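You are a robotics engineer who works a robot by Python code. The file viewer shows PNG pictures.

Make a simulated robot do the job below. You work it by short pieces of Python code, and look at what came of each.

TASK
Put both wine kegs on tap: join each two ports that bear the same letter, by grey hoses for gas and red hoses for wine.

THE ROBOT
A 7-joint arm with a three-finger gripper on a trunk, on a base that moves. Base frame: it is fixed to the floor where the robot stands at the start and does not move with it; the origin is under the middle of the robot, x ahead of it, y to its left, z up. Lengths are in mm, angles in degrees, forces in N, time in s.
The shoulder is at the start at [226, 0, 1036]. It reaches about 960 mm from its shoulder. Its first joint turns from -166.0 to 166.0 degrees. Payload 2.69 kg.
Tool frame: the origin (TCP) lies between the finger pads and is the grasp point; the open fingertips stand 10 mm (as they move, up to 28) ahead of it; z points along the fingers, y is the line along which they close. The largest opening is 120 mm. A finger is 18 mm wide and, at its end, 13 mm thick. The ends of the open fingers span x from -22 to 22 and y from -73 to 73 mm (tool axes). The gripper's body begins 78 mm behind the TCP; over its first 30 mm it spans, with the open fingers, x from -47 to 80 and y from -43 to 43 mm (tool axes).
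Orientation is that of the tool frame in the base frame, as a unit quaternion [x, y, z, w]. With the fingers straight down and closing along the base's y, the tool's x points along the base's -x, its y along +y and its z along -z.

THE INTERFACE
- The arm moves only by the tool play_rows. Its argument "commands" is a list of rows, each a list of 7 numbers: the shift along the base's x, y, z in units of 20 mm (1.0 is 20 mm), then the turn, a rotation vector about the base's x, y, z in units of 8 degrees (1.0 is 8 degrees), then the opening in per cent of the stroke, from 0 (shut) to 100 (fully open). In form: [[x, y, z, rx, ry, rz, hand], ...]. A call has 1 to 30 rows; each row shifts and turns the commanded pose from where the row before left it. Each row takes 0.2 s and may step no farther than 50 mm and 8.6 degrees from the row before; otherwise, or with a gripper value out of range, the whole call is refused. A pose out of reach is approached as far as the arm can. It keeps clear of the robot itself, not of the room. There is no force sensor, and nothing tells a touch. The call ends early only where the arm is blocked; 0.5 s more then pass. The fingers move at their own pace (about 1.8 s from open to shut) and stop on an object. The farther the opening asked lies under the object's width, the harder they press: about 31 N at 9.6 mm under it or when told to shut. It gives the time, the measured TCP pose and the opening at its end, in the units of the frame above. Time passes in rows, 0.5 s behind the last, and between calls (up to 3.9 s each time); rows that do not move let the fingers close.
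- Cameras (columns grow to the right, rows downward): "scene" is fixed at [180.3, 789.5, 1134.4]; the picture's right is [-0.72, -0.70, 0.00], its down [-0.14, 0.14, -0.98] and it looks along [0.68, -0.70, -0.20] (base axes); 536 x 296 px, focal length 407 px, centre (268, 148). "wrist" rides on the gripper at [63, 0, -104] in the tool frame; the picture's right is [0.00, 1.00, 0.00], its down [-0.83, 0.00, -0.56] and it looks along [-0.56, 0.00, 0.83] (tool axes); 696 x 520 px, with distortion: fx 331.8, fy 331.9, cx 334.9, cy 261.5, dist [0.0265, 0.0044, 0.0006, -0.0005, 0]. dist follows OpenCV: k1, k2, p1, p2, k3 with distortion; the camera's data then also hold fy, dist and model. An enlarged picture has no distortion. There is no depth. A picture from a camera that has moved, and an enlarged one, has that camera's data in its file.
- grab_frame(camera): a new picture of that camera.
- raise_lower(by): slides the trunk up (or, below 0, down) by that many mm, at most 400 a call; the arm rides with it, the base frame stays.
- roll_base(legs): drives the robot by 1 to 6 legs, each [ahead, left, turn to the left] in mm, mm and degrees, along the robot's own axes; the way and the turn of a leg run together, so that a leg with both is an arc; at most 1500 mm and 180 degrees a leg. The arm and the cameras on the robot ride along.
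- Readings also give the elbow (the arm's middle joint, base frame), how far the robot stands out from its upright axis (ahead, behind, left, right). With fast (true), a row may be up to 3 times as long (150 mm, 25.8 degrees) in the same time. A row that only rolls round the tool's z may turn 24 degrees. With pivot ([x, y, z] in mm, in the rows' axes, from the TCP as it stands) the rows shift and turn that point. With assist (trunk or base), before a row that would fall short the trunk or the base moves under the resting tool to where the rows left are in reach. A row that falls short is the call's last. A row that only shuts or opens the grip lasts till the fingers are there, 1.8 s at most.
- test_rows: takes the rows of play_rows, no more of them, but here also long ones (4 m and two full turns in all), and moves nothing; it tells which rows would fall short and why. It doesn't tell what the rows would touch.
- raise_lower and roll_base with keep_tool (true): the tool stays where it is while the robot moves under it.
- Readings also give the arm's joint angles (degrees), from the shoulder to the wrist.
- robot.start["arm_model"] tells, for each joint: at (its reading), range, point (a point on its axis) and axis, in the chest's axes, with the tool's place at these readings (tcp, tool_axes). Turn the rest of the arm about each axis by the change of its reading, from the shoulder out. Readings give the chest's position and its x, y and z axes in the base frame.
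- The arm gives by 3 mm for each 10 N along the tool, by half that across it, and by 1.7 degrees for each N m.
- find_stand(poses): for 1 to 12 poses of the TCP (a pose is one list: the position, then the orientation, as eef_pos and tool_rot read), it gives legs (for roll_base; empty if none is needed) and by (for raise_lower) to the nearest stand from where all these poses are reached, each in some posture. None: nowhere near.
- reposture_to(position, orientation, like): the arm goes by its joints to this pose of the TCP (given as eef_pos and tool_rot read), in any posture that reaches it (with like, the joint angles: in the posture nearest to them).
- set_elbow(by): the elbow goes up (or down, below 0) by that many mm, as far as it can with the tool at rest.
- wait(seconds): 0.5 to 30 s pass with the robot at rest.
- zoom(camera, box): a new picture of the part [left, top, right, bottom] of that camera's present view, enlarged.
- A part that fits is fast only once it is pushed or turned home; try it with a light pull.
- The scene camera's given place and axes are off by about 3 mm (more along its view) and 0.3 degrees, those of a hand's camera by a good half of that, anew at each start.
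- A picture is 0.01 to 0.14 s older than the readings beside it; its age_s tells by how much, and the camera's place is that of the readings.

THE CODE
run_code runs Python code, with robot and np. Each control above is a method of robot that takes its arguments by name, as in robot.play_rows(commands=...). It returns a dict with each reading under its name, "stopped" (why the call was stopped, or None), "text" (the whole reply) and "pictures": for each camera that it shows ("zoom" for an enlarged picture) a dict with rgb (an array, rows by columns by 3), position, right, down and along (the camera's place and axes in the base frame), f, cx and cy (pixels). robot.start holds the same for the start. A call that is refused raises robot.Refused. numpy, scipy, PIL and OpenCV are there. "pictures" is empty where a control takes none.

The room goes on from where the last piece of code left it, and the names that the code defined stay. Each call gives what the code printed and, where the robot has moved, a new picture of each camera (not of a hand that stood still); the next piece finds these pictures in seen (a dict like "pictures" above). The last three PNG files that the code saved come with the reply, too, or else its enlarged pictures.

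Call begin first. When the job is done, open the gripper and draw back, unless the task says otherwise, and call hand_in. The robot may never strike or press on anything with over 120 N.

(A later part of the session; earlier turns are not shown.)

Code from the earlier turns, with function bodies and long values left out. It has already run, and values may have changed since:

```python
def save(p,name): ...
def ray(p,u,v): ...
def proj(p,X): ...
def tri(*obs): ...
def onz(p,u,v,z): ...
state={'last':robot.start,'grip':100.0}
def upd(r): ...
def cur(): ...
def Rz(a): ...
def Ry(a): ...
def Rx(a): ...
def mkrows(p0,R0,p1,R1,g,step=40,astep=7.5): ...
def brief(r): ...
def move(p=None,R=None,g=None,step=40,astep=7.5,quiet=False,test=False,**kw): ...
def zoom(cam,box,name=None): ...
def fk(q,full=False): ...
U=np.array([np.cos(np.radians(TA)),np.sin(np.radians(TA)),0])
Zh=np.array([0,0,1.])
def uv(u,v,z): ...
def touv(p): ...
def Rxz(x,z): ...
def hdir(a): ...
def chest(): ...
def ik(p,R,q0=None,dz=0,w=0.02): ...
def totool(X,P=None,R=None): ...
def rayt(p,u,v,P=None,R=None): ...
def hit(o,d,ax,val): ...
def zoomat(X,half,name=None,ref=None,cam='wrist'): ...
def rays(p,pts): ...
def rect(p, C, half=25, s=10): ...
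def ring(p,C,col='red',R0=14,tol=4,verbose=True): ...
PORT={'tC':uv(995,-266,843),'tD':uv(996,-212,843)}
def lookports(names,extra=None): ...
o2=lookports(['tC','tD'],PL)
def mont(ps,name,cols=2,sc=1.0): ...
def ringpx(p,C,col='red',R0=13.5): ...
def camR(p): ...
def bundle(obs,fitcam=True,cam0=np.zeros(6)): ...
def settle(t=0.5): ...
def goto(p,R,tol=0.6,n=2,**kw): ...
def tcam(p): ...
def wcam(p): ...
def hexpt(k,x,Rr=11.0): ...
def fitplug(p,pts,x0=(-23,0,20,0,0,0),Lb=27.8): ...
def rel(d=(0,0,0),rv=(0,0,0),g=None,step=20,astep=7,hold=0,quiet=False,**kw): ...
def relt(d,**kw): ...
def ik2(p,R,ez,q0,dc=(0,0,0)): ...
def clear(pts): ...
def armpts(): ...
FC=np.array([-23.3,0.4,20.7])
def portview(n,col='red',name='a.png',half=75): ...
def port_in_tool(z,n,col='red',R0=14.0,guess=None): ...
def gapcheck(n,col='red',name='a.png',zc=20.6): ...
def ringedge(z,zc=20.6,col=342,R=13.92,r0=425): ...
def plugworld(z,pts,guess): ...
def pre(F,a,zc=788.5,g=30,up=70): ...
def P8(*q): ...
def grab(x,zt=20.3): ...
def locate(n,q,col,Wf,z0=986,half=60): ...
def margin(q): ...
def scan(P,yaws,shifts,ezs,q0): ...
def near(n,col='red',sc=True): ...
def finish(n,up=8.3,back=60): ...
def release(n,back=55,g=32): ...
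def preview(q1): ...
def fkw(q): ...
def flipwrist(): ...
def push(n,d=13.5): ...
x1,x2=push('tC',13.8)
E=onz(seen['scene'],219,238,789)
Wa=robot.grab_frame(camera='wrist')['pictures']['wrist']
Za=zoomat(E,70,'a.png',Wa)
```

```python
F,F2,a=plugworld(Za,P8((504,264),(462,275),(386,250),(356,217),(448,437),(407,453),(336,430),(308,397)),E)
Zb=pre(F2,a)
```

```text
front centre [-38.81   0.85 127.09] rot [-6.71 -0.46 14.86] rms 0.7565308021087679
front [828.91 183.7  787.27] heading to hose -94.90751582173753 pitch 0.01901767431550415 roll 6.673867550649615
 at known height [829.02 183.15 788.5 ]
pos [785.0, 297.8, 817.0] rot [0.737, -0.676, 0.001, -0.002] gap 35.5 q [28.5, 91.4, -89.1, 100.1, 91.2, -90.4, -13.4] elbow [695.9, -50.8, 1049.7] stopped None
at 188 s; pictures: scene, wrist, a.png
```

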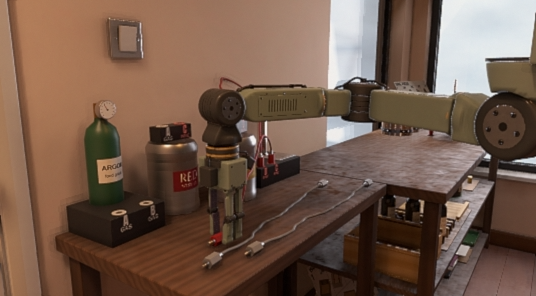

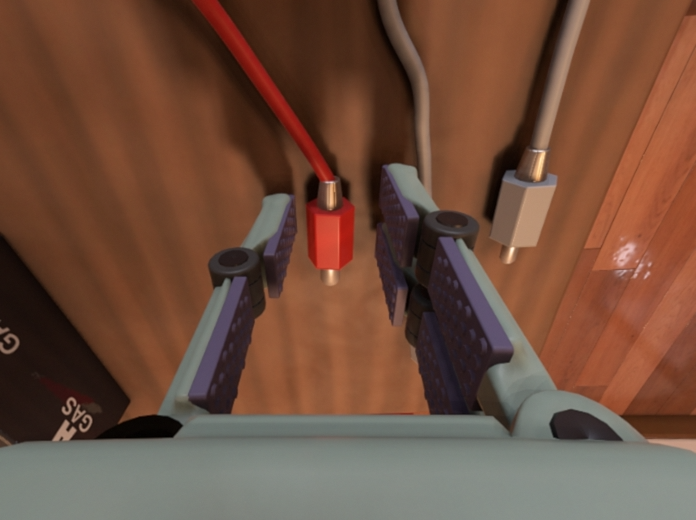

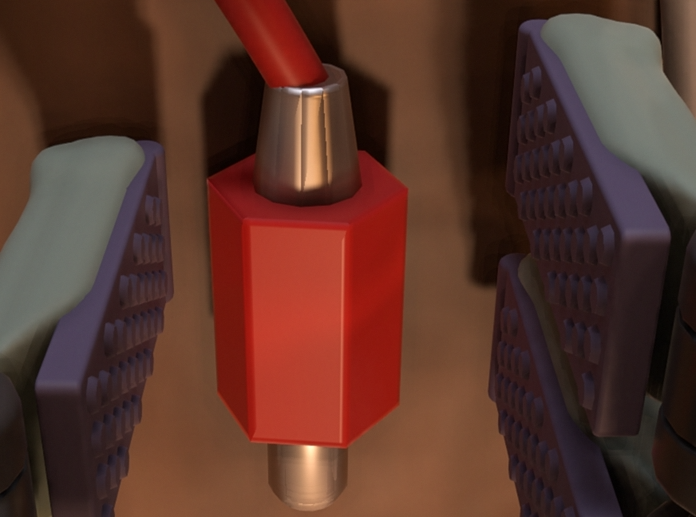

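```python
x=fitplug(Zb,P8((408,190),(350,224),(245,219),(207,180),(400,403),(346,446),(250,441),(218,393)))
Zc=grab(x)
```

```text
front centre [-25.43  -2.66  32.54] rot [-5.86 -0.33 -0.01] rms 0.6097435537970748
shift [-2.43 -2.96 12.24]
at [827.86 160.84 807.8 ] gap 21.7 stopped None
at [829.01 161.65 831.  ] gap 21.7 stopped None
at 193 s; pictures: scene, wrist, a.png
```

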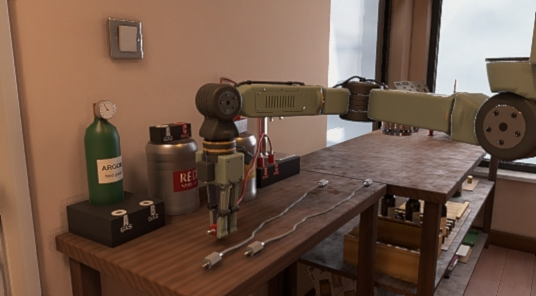

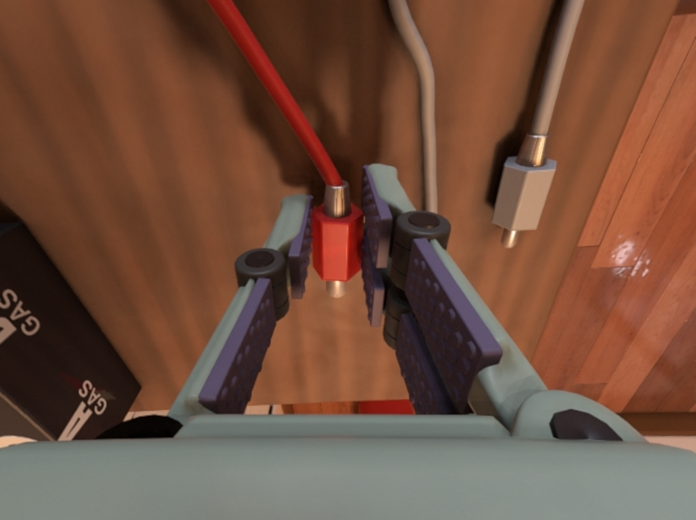

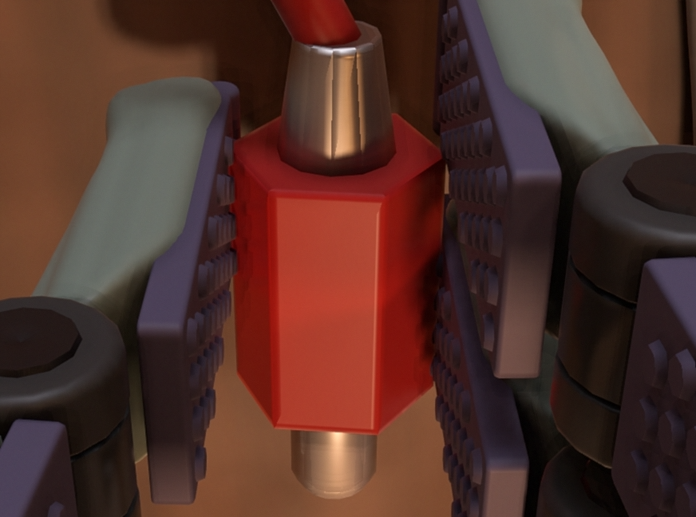

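```python
pf=fitplug(Zc,P8((444,158),(384,197),(271,192),(232,147),(434,387),(378,434),(275,429),(237,375)))
move(uv(845,120,920),step=25,quiet=True)
Rm=Rxz(Zh,hdir(-10))
move(uv(915,40,1070),Rm,test=True)
r=move(uv(915,40,1070),Rm,step=20,astep=6);settle();print(touv(np.array(r['elbow'])),clear(armpts()))
```

```text
front centre [-23.59   0.5   20.72] rot [-6.06 -1.29 -0.13] rms 1.018860264329036
every row is in reach
pos [893.4, 196.3, 1068.8] rot [0.706, -0.001, 0.708, 0.005] gap 21.7 q [47.6, 108.9, -93.2, 131.6, 12.6, -92.0, -75.7] elbow [635.8, -154.9, 1151.1] stopped None
[ 600.16 -260.86 1151.1 ] 288
at 200 s; pictures: scene, wrist
```

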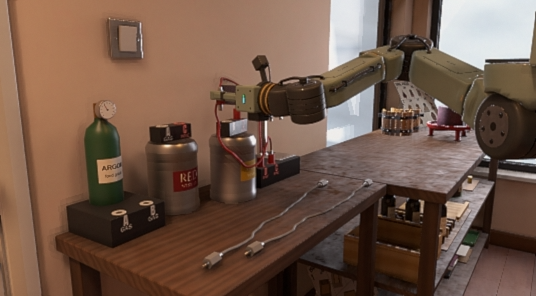

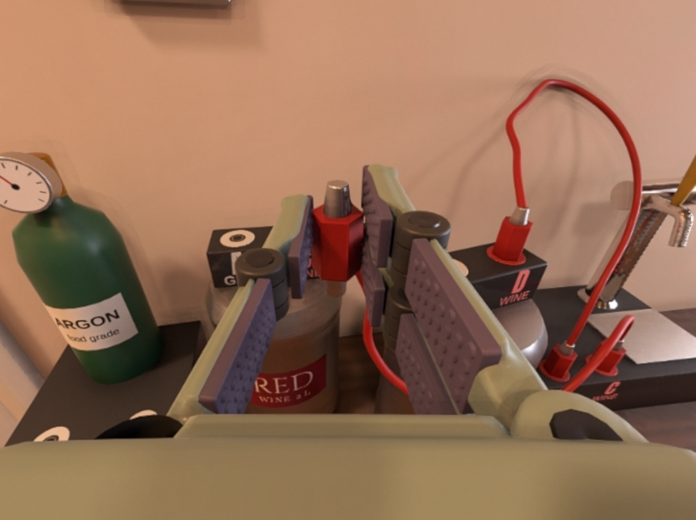

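```python
Sx=zoom('scene',[170,60,330,190],'a.png')
Sx2=zoom('scene',[190,70,278,119],'b.png')
Ze=zoom('wrist',[255,160,455,310],'c.png')
```

```text
at 200 s; pictures: a.png, b.png, c.png
```

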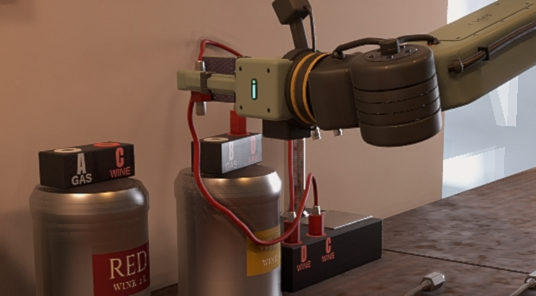

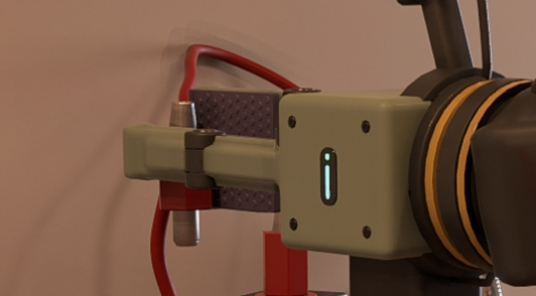

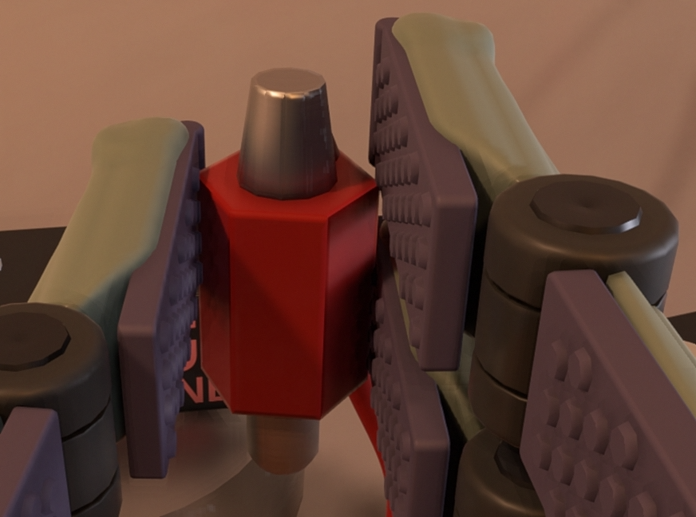

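```python
qn=np.array(state['last']['joint angles'])
scan(PORT['kC'],[-40,-55],[(0,0,0),(0,150,0),(0,280,0)],[1050,1150],qn)
scan(PORT['kC']+[0,0,70],[-40,-55],[(0,0,0),(0,200,0)],[1150],qn)
Wd=robot.grab_frame(camera='wrist')['pictures']['wrist']
for nm,a_,b_ in [('gauge',(14,185),(106,110)),('bottle top',(68,200),(100,120))]:
    X,e=tri((Wd,*a_),(seen['scene'],*b_));print(nm,touv(X),e)
```

```text
-40 (0, 0, 0) 1050 [  18.   93.  -96.   85.    5. -107.  -84.] e 0.0 m 8 [ 697. -109. 1050.] 238
-40 (0, 0, 0) 1150 [  12.  111. -118.   85.   31. -101.  -66.] e 0.0 m 13 [ 685.  -74. 1150.] 238
-40 (0, 150, 0) 1050 [ 38.  93. -95.  96.   3. -98. -85.] e 0.0 m 17 [ 649.  -77. 1050.] 238
-40 (0, 150, 0) 1150 [  34.  110. -113.   96.   21.  -94.  -66.] e 0.0 m 14 [ 647.  -45. 1150.] 238
-40 (0, 280, 0) 1050 [ 53.  93. -95.  98.   1. -85. -85.] e 0.0 m 30 [ 589.  -18. 1050.] 238
-40 (0, 280, 0) 1150 [  49.  110. -112.   98.   15.  -82.  -66.] e 0.0 m 14 [ 595.   13. 1150.] 238
-55 (0, 0, 0) 1050 [   6.   93.  -98.   66.    8. -114.  -84.] e 0.0 m 1 [ 705.  -37. 1050.] 238
-55 (0, 0, 0) 1150 [  -3.  112. -133.   66.   48. -104.  -64.] e 0.0 m 11 [ 685.   11. 1150.] 238
-55 (0, 150, 0) 1050 [  27.   93.  -96.   82.    5. -109.  -84.] e 0.0 m 6 [ 680.  -17. 1050.] 238
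-55 (0, 150, 0) 1150 [  21.  111. -120.   82.   33. -103.  -65.] e 0.0 m 12 [ 674.   22. 1150.] 238
-55 (0, 280, 0) 1050 [ 42.  93. -96.  86.   4. -98. -84.] e 0.0 m 17 [ 634.   32. 1050.] 238
-55 (0, 280, 0) 1150 [  37.  111. -118.   86.   26.  -93.  -66.] e 0.0 m 13 [ 637.   68. 1150.] 238
-40 (0, 0, 0) 1150 [  16.  110. -105.   85.   24. -103.  -78.] e 0.0 m 12 [ 682.  -95. 1150.] 308
-40 (0, 200, 0) 1150 [  44.  109. -100.   97.   18.  -90.  -78.] e 0.0 m 15 [ 616.  -43. 1150.] 308
-55 (0, 0, 0) 1150 [   3.  111. -116.   66.   35. -109.  -76.] e 0.0 m 6 [ 687.  -18. 1150.] 308
-55 (0, 200, 0) 1150 [  32.  110. -105.   84.   24. -102.  -78.] e 0.0 m 13 [ 652.   16. 1150.] 308
gauge [1073.37  237.97 1042.98] [1.4, 1.4]
bottle top [1108.26  230.72 1017.79] [2.3, 2.3]
at 200 s; pictures: none, as the robot has not moved
```

```python
r=upd(robot.roll_base(legs=[[0,200,0]],keep_tool=True));brief(r);print(touv(chest()[0]),r['robot x, y, heading'],touv(cur()[0]))
RI=Rxz(Zh,hdir(-50))
move(uv(985,65,1110),RI,test=True)
r=move(uv(985,65,1110),RI,step=12,astep=5);settle()
Sx=zoom('scene',[150,50,330,190],'a.png')
```

```text
pos [895.8, 195.6, 1068.0] rot [0.706, 0.001, 0.708, 0.004] gap 21.7 q [81.1, 106.8, -92.0, 132.9, 3.8, -61.2, -75.6] elbow [456.5, -92.1, 1140.4] stopped None
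[ 243.61  167.17 1038.2 ] [84.1, 183.4, 9.8] [ 916.02   40.27 1068.  ]
every row is in reach
pos [958.8, 230.9, 1112.6] rot [0.666, -0.243, 0.663, 0.243] gap 21.7 q [43.4, 107.7, -92.8, 103.2, 19.1, -108.4, -83.0] elbow [613.8, 62.0, 1143.4] stopped None
at 207 s; pictures: scene, wrist, a.png
```

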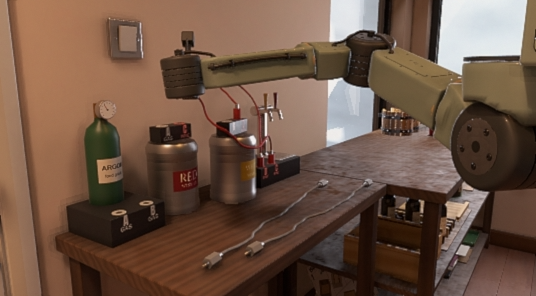

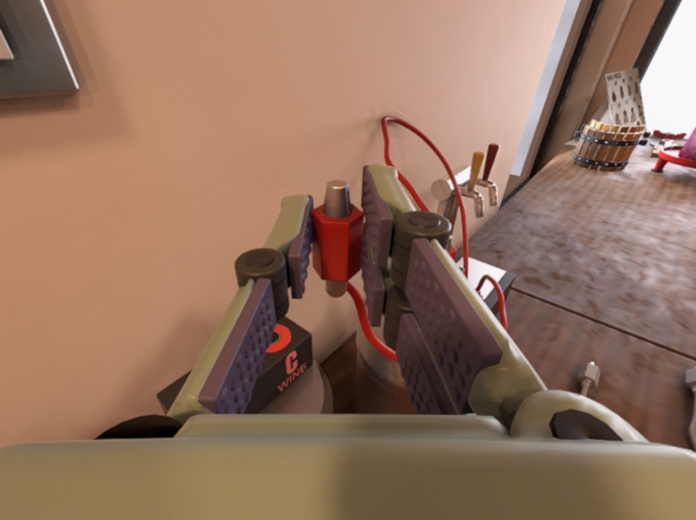

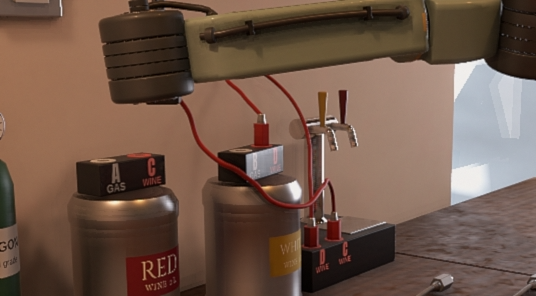

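```python
move(uv(1050,12,1068)-RI.apply(FC),RI,step=12,quiet=True)
tgt=PORT['kC']+[0,0,45]-RI.apply(FC)
r=move(tgt,RI,step=8);settle()
Sx=zoom('scene',[150,50,330,190],'c.png')
Ze=zoom('wrist',[255,175,425,302],'b.png')
Zd=portview('kC')
C,px=port_in_tool(Zd,'kC',R0=13.92)
```

```text
pos [1026.7, 235.7, 1060.8] rot [0.663, -0.242, 0.665, 0.244] gap 21.7 q [36.8, 101.8, -98.7, 89.1, 13.4, -100.6, -81.7] elbow [640.3, 95.7, 1104.6] stopped None
ring [1064.33   42.39  993.6 ] R 13.77 n 90 res 0.048
tool (by height) [-68.18   0.5   19.04] (by size) [-69.6    0.52  20.36] px [366.92 262.9 ]
at 212 s; pictures: scene, wrist, c.png, b.png, a.png
```

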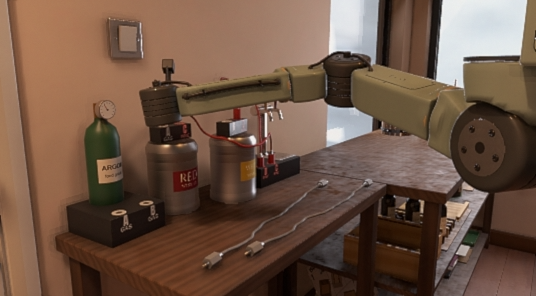

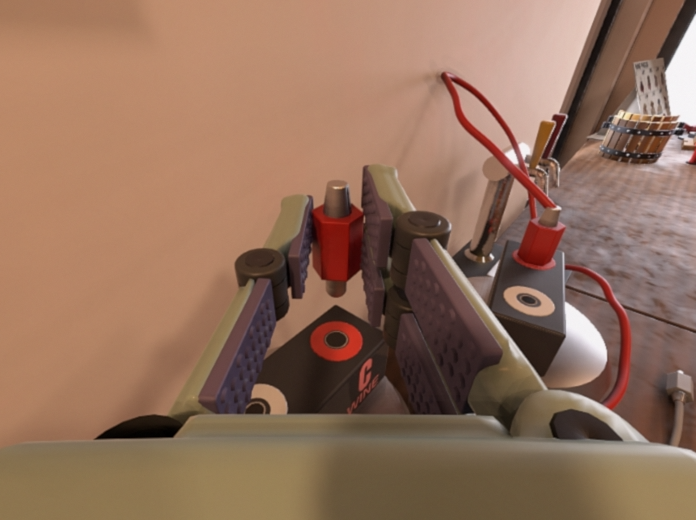

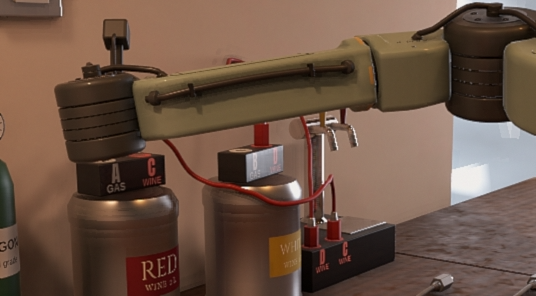

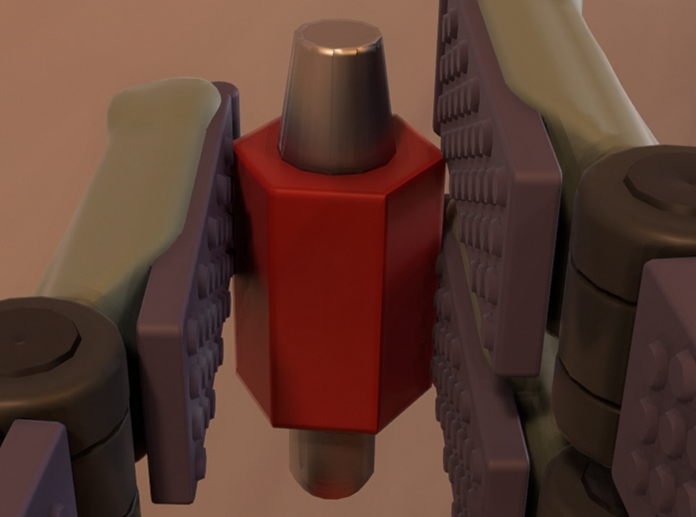

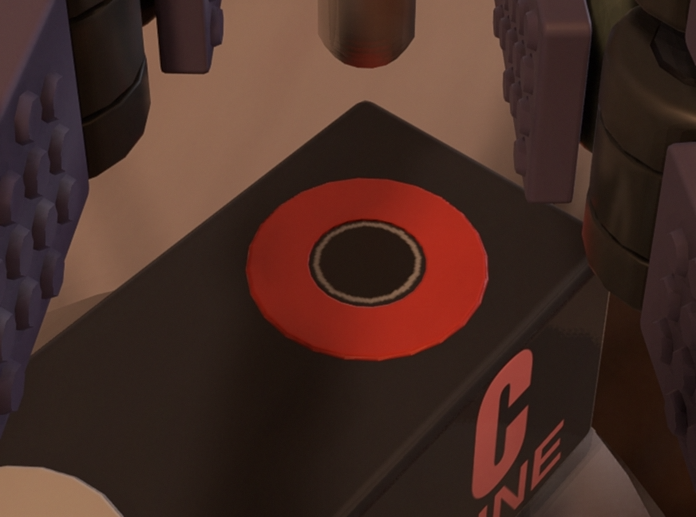

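```python
relt([-26.3,0.3,-0.1],step=6,hold=1)
X=near('kC',sc=False)
Sx=zoom('scene',[140,90,260,165],'c.png')
```

```text
at [1051.78   58.33 1034.5 ] gap 21.7 stopped None
ring [1063.97   43.32  992.71] R 13.91 n 75 res 0.05
port in tool [-43.43   1.31  20.42] world [1064.05   43.22  992.6 ]
at 213 s; pictures: scene, wrist, a.png, c.png
```

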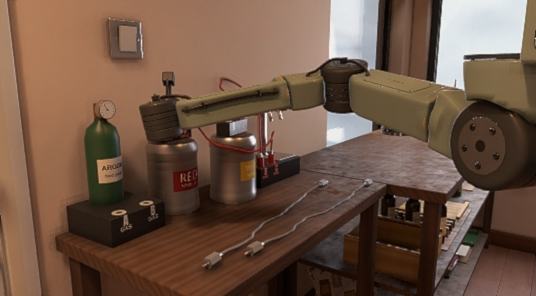

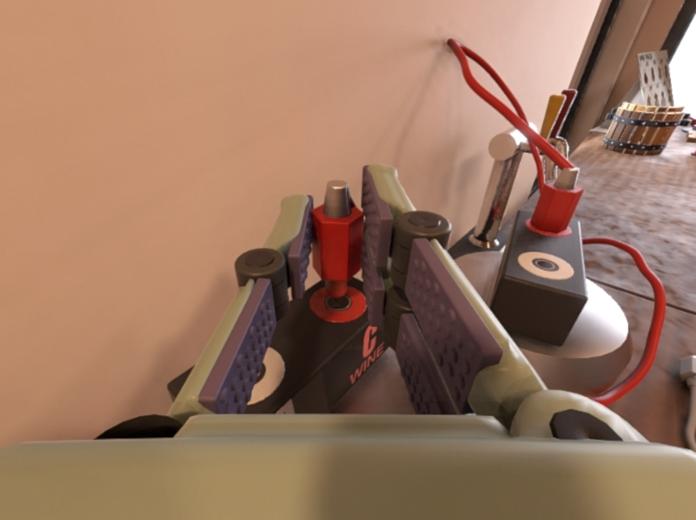

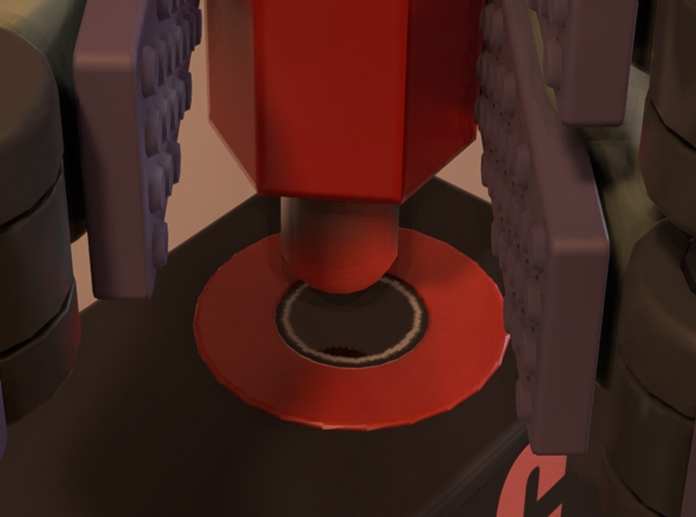

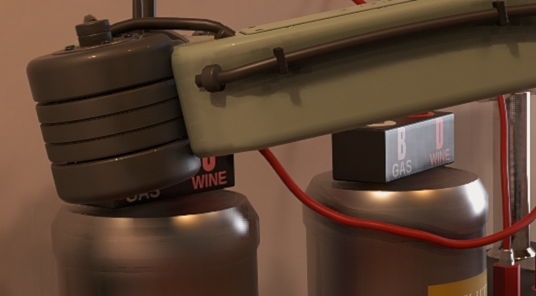

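```python
relt([-1.5,1.1,0.1],step=3,hold=1)
relt([-10,0,0],step=3,hold=1)
Zf=zoom('wrist',[275,225,400,318],'a.png');ringedge(Zf,r0=400)
```

```text
at [1050.9    56.76 1033.7 ] gap 21.7 stopped None
at [1052.6    56.66 1024.7 ] gap 21.7 stopped None
ring edge row 450 port x -33.76
at 215 s; pictures: scene, wrist, a.png
```

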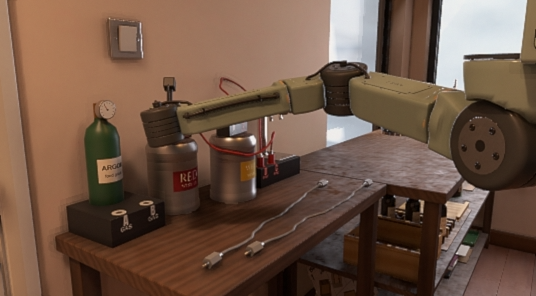

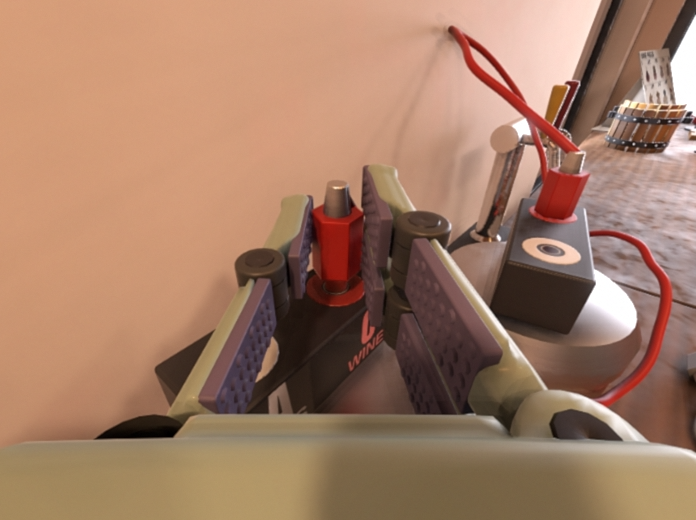

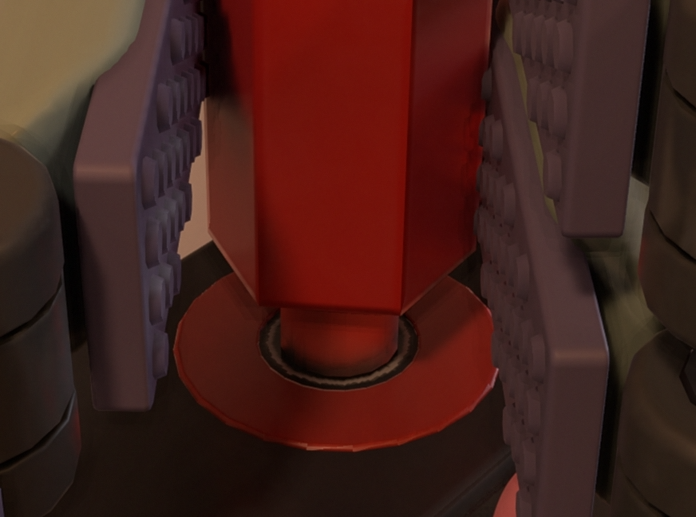

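```python
x1,x2=push('kC',13.8)
```

```text
ring edge row 457 port x -23.32
ring edge row 457 port x -23.32
pos [1026.2, 235.9, 1013.6] rot [0.658, -0.243, 0.671, 0.241] gap 21.7 q [36.4, 97.9, -102.4, 89.2, 9.7, -100.9, -77.3] elbow [644.5, 94.6, 1084.5] stopped None
at 217 s; pictures: scene, wrist, c.png
```

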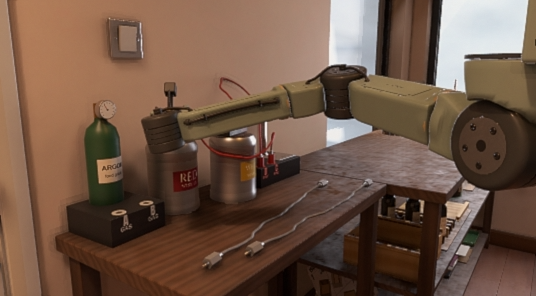

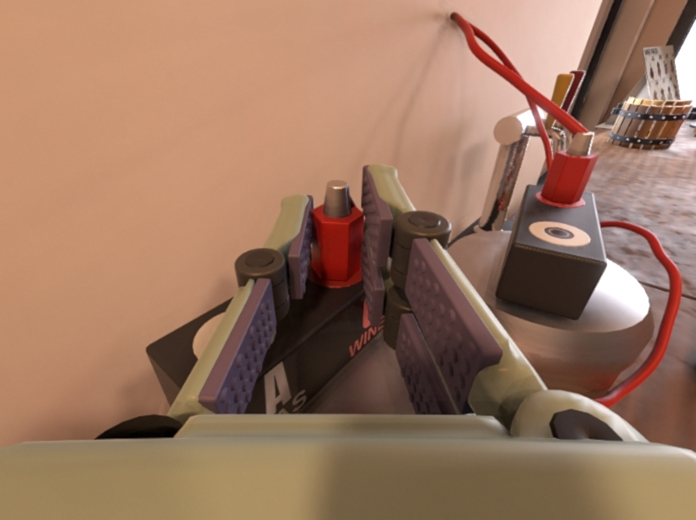

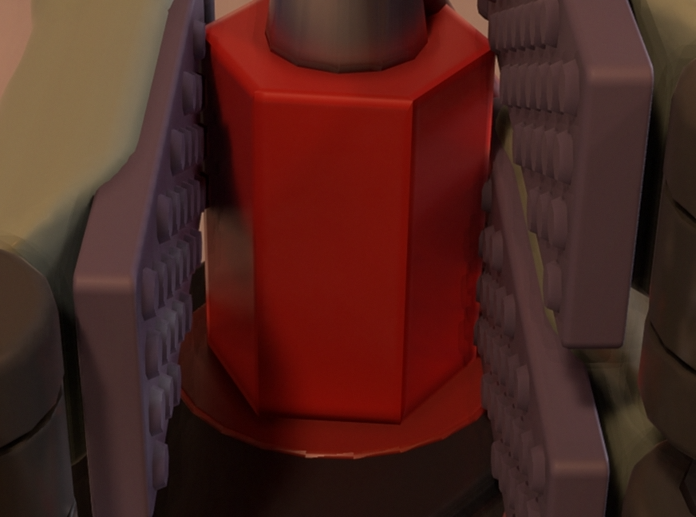

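```python
x=finish('kC')
if x>x2-0.7: release('kC',g=30)
```

```text
at [1051.76   57.62 1013.8 ] gap 21.7 stopped None
ring edge row 459 port x -23.51
pos [1026.6, 235.8, 1013.8] rot [0.663, -0.242, 0.666, 0.241] gap 21.7 q [36.6, 98.1, -102.0, 89.5, 10.4, -100.9, -77.8] elbow [645.6, 90.5, 1080.3] stopped None
at [1015.16   96.62 1018.  ] gap 36.5 stopped None
at 222 s; pictures: scene, wrist, b.png, a.png
```

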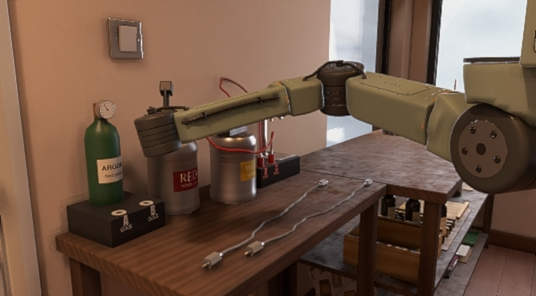

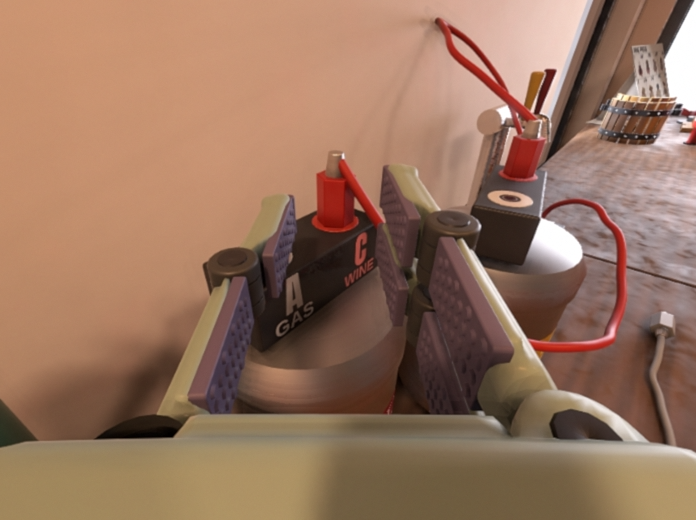

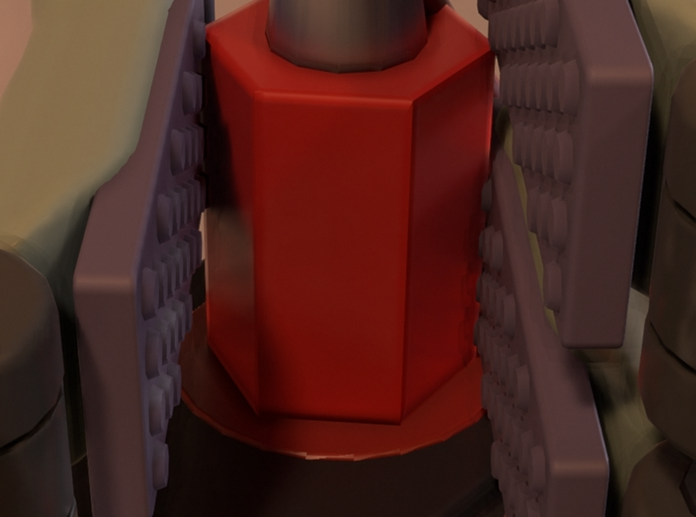

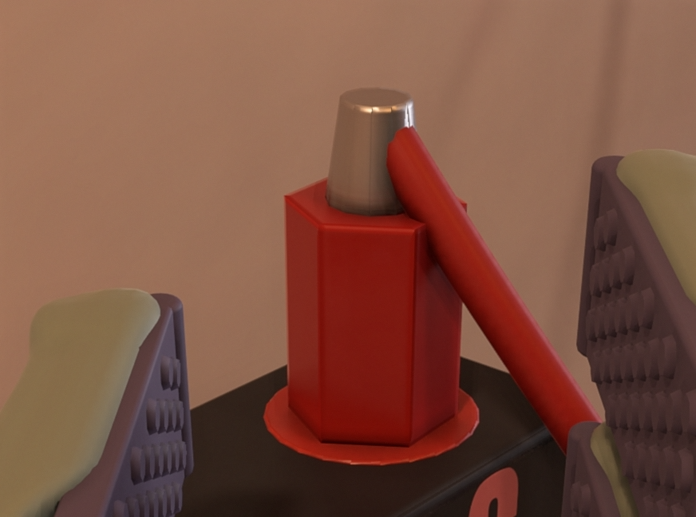

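```python
rel(uv(-70,10,40),step=20)
move(uv(880,150,1060),Rxz(Zh,hdir(-30)),quiet=True)
qn=np.array(state['last']['joint angles'])
scan(PORT['gB'],[-45],[(0,0,0),(0,120,0)],[1000,1100],qn)
scan(PORT['gA'],[-45],[(0,0,0),(0,120,0)],[1000,1100],qn)
r=upd(robot.roll_base(legs=[[0,120,0]]));print(touv(chest()[0]),r['robot x, y, heading'],r['stopped'])
move(uv(800,250,1000),Rxz(Rz(-30).apply(U+Zh),Rz(-30).apply(U-Zh)))
E=uv(776,250,789)
r=move(E*[1,1,0]+[0,0,915]+uv(0,-15,0),Rxz(hdir(-88),-Zh));settle()
Wa=robot.grab_frame(camera='wrist')['pictures']['wrist']
Za=zoomat(E,70,'a.png',Wa)
```

```text
at [ 946.58  109.08 1057.4 ] gap 36.5 stopped None
-45 (0, 0, 0) 1000 [  20.   86. -112.   90.    7. -115.  -65.] e 0.0 m 0 [ 691.   77. 1000.] 81
-45 (0, 0, 0) 1100 [   8.  104. -135.   90.   36. -107.  -44.] e 0.0 m 8 [ 699.  142. 1100.] 81
-45 (0, 120, 0) 1000 [  37.   86. -113.   98.   -0. -107.  -67.] e 0.0 m 8 [ 650.   99. 1000.] 81
-45 (0, 120, 0) 1100 [  26.  104. -132.   98.   23. -103.  -46.] e 0.0 m 12 [ 675.  157. 1100.] 81
-45 (0, 0, 0) 1000 [   6.   92. -120.   82.   21. -115.  -58.] e 0.0 m 0 [ 705.  158. 1033.] 81
-45 (0, 0, 0) 1100 [  -4.  104. -139.   82.   45. -106.  -43.] e 0.0 m 8 [ 697.  213. 1100.] 81
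-45 (0, 120, 0) 1000 [  27.   86. -113.   95.    4. -113.  -66.] e 0.0 m 2 [ 677.  153. 1000.] 81
-45 (0, 120, 0) 1100 [  16.  104. -133.   95.   30. -106.  -45.] e 0.0 m 9 [ 692.  216. 1100.] 81
[ 242.48  287.52 1039.2 ] [66.9, 304.2, 9.9] None
pos [746.2, 382.4, 999.9] rot [0.91, -0.16, 0.375, 0.067] gap 36.5 q [63.1, 104.4, -71.5, 134.7, 68.8, -102.1, -81.6] elbow [522.0, 85.9, 1140.0] stopped None
pos [722.7, 363.6, 915.9] rot [0.775, -0.632, 0.001, 0.004] gap 36.5 q [65.6, 100.4, -79.2, 114.2, 103.9, -95.8, -41.4] elbow [517.9, 69.5, 1111.2] stopped None
at 232 s; pictures: scene, wrist, a.png
```

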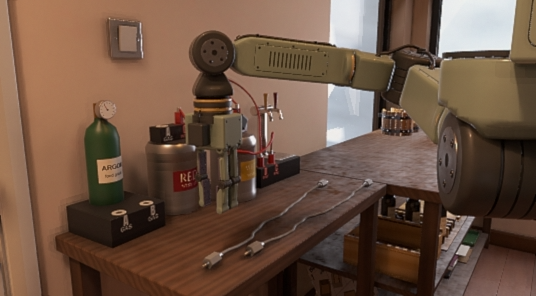

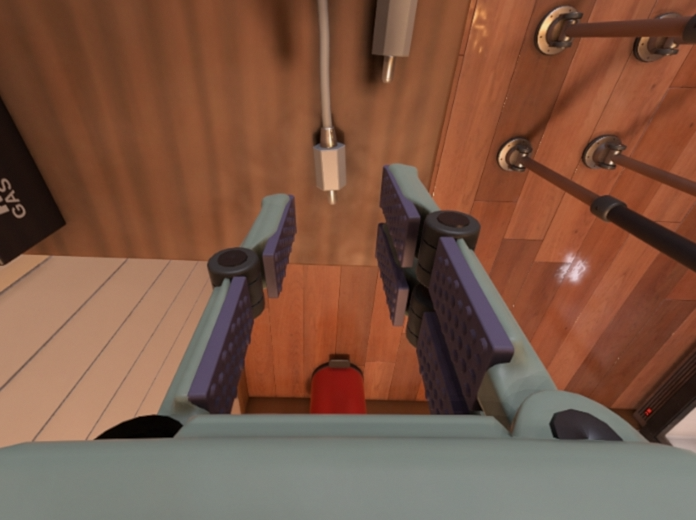

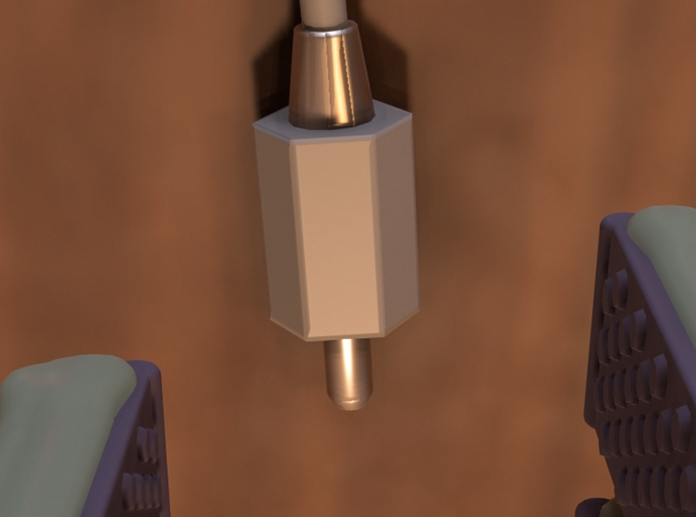

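```python
for q in [(515,155),(605,153),(558,30),(660,42)]: print(touv(onz(Wa,*q,0)))
for q in [(585,72),(562,180),(645,160),(680,55)]: print('old',touv(onz(o2['w'],*q,0)))
print(touv(np.r_[state['last']['robot x, y, heading'][:2],0]))
F,F2,a=plugworld(Za,P8((412,115),(374,138),(293,142),(253,125),(420,311),(384,337),(306,340),(271,320)),E)
Zw=zoom('wrist',[450,0,696,300],'a.png')
```

```text
[220.5  438.82   0.  ]
[-41.81 426.38   0.  ]
[221.43 135.21   0.  ]
[-38.64 156.77   0.  ]
old [ 205.29 -180.      0.  ]
old [199.14 127.56   0.  ]
old [-33.95 105.04   0.  ]
old [ -21.64 -173.5     0.  ]
[117.77 288.77   0.  ]
front centre [-24.96  -2.68 128.5 ] rot [ 0.78 -0.49 -3.38] rms 0.7357711548152339
front [776.48 258.28 787.8 ] heading to hose -84.76039554260937 pitch -0.030654215079817682 roll -0.6125200928420138
 at known height [776.49 258.01 788.51]
at 232 s; pictures: a.png
```

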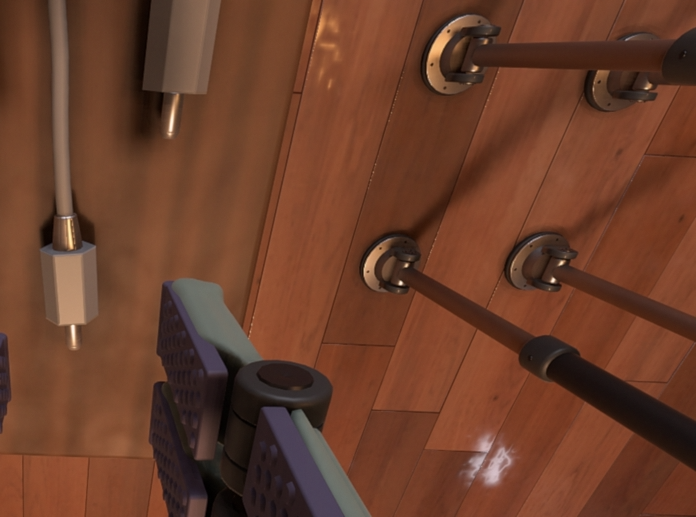

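```python
Zb=pre(F2,a)
```

```text
pos [727.9, 364.6, 815.8] rot [0.794, -0.607, 0.003, -0.001] gap 36.5 q [65.2, 93.2, -90.0, 116.5, 92.6, -88.6, -44.0] elbow [523.7, 65.1, 1060.0] stopped None
at 236 s; pictures: scene, wrist, a.png
```

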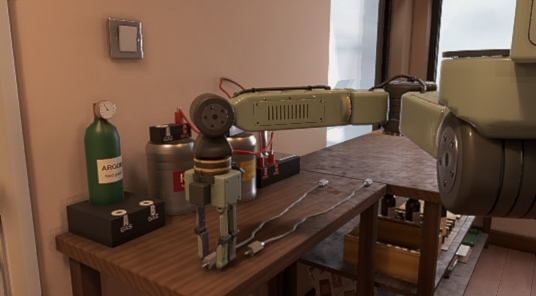

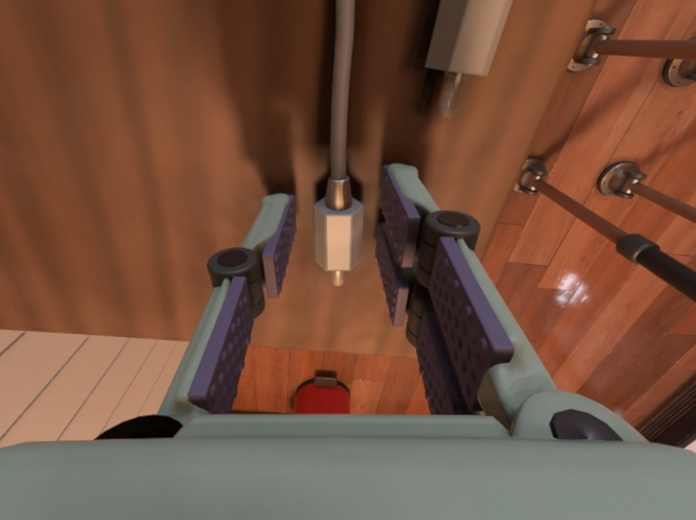

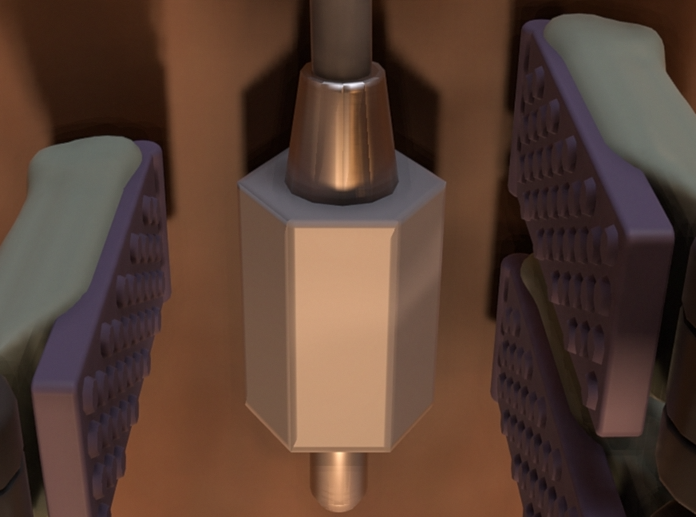

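```python
x=fitplug(Zb,P8((447,185),(398,223),(289,222),(238,183),(434,405),(388,451),(294,451),(245,404)))
x[2]=min(x[2],29.3)
Zc=grab(x)
```

```text
front centre [-23.58   1.12  28.43] rot [-0.05 -0.57  0.02] rms 0.9746656104112693
shift [-0.58  0.82  8.13]
at [778.95 236.06 808.5 ] gap 21.6 stopped None
at [778.66 237.94 833.7 ] gap 21.6 stopped None
at 241 s; pictures: scene, wrist, a.png
```

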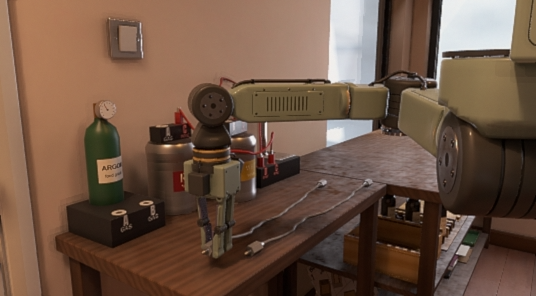

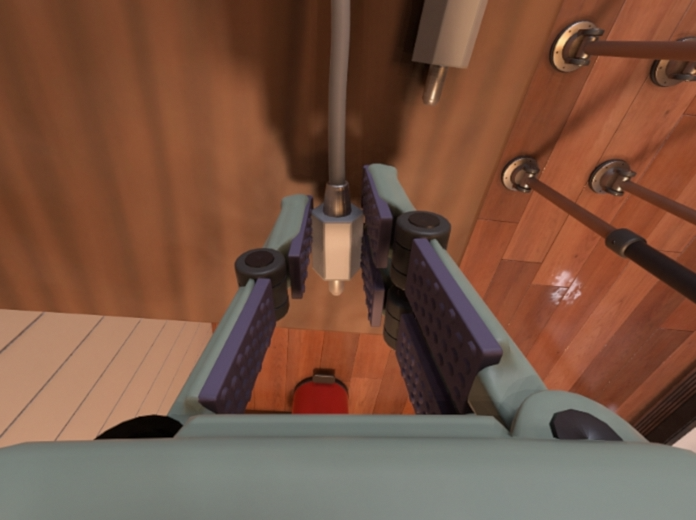

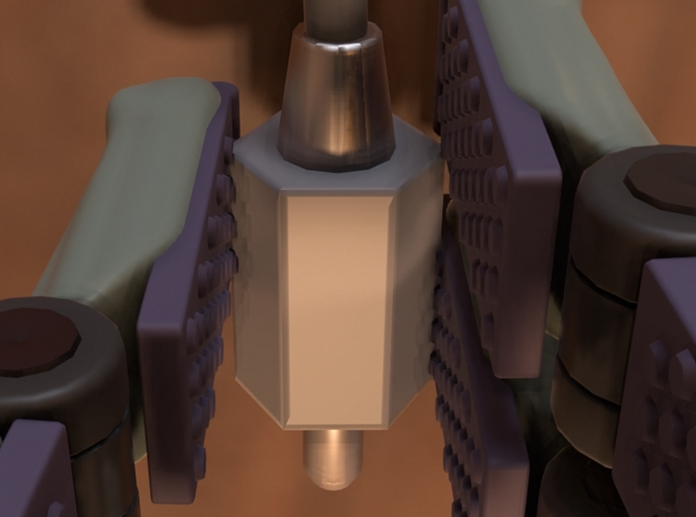

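```python
pf=fitplug(Zc,P8((445,147),(395,191),(281,190),(232,145),(433,379),(386,429),(284,429),(236,378)))
move(uv(830,225,880),step=20,quiet=True)
RI=Rxz(Zh,hdir(-45))
move(uv(925,215,920),RI,test=True)
r=move(uv(925,215,920),RI,step=20,astep=6);settle();print(touv(np.array(r['elbow'])),clear(armpts()))
```

```text
front centre [-22.84   0.46  20.24] rot [-0.28 -1.37  0.18] rms 1.469383959750751
every row is in reach
pos [873.7, 370.4, 918.8] rot [0.674, -0.215, 0.674, 0.211] gap 21.6 q [31.8, 113.1, -127.5, 116.0, 28.3, -110.3, -43.6] elbow [613.5, 241.0, 1160.7] stopped None
[ 645.57  133.06 1160.7 ] 140
at 246 s; pictures: scene, wrist
```

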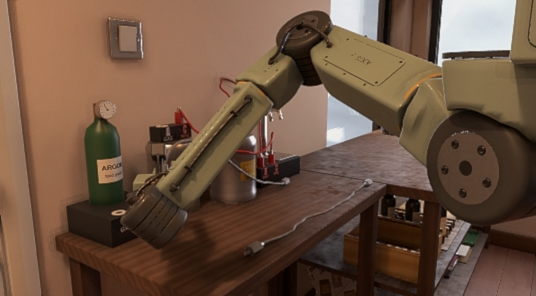

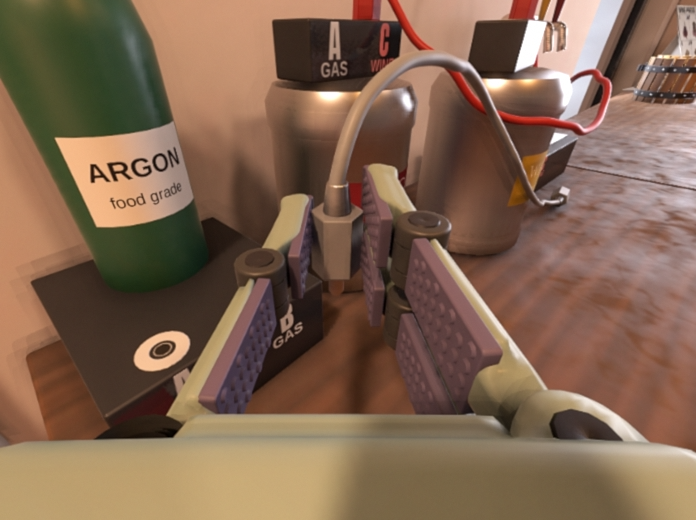

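```python
print(touv(onz(seen['scene'],286,181,789)))
RI=Rxz(Zh,hdir(-30))
tgt=PORT['gB']+[0,0,45]-RI.apply(FC)
move(tgt+[0,0,12],RI,step=12,astep=4,quiet=True)
r=move(tgt,RI,step=10);settle();print(touv(np.array(r['elbow'])),clear(armpts()))
Ze=zoom('wrist',[255,175,425,302],'b.png')
Zd=portview('gB')
C,px=port_in_tool(Zd,'gB','white',R0=13.92)
```

```text
[ 947.81 -275.5   789.  ]
pos [942.0, 377.6, 905.5] rot [0.697, -0.125, 0.695, 0.122] gap 21.6 q [41.8, 104.5, -121.9, 111.0, 5.9, -93.1, -55.2] elbow [605.4, 182.1, 1108.8] stopped None
[ 627.56   76.4  1108.8 ] 127
ring [1012.79  197.76  837.33] R 14.16 n 80 res 0.048
tool (by height) [-68.4    4.07  24.56] (by size) [-66.13   3.98  22.35] px [360.06 238.04]
at 249 s; pictures: scene, wrist, b.png, a.png
```

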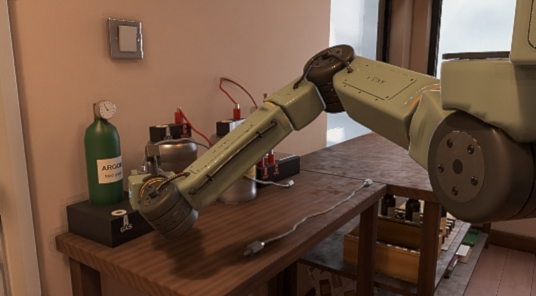

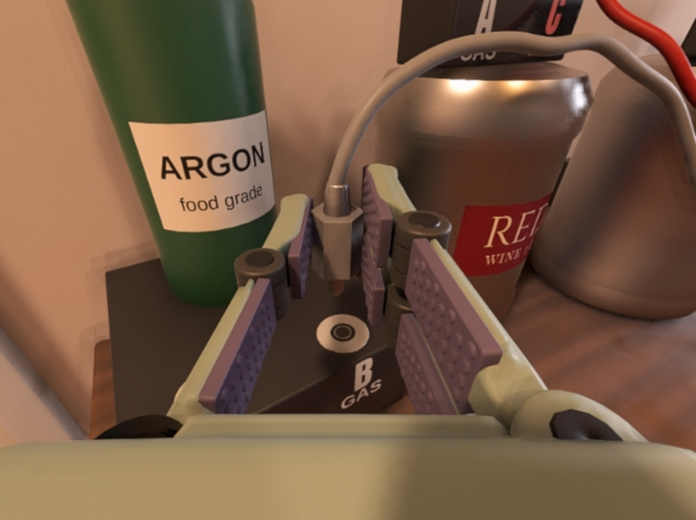

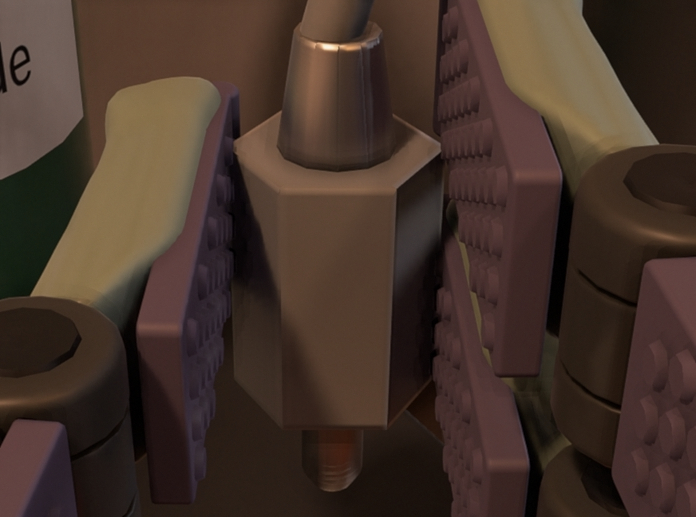

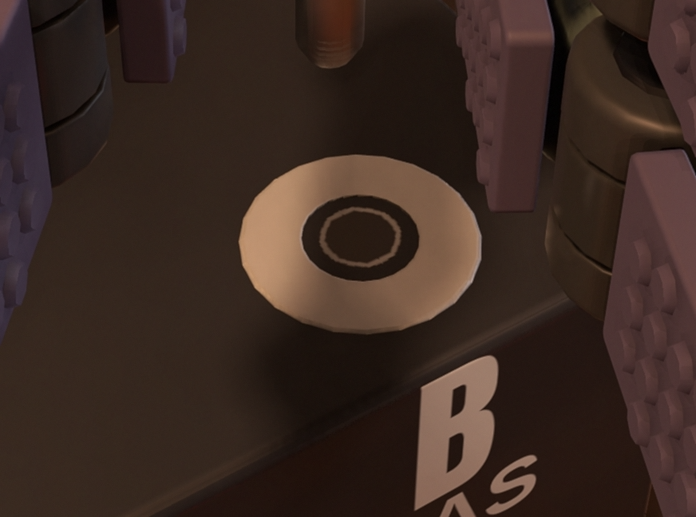

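```python
t=tcam(Zd);print('tip',hit(*ray(t,330,69),2,20.3-2.5))
relt([-22.8,3.75,2.1],step=6,hold=1)
X=near('gB','white',sc=False);print(clear(armpts()))
Sx=zoom('scene',[100,170,220,260],'c.png')
```

```text
tip [-37.26   0.28  17.8 ]
at [992.31 208.75 883.4 ] gap 21.6 stopped None
ring [1010.7   198.93  840.19] R 13.83 n 61 res 0.046
port in tool [-44.02   0.97  21.01] world [1011.39  198.52  839.5 ]
104
at 250 s; pictures: scene, wrist, a.png, c.png
```

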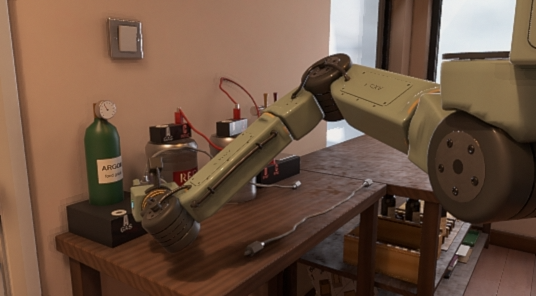

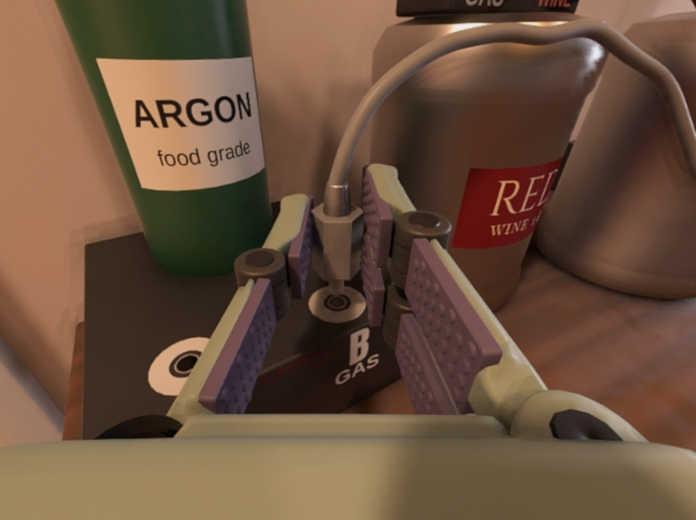

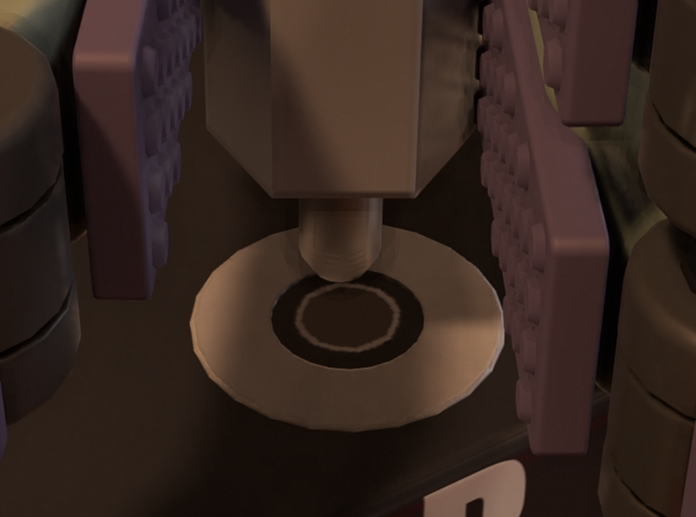

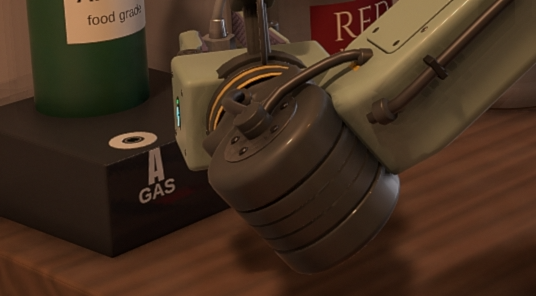

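```python
w=armpts()[5];o,d=ray(Sx,315,275);print('wrist',touv(w),'lowest',touv(o+d*np.linalg.norm(w-o)),touv(o+d*(np.linalg.norm(w-o)-30)))
relt([-2,0.75,0.5],step=3,hold=1)
relt([-10,0,0],step=3,hold=1)
Zf=zoom('wrist',[275,225,400,318],'a.png');ringedge(Zf,r0=400,zc=20.3)
```

```text
wrist [788.21 325.98 883.98] lowest [774.3  337.24 842.65] [754.01 355.24 855.45]
at [992.86 207.23 881.6 ] gap 21.6 stopped None
at [993.79 206.76 872.8 ] gap 21.6 stopped None
ring edge row 450 port x -33.5
at 252 s; pictures: scene, wrist, a.png
```

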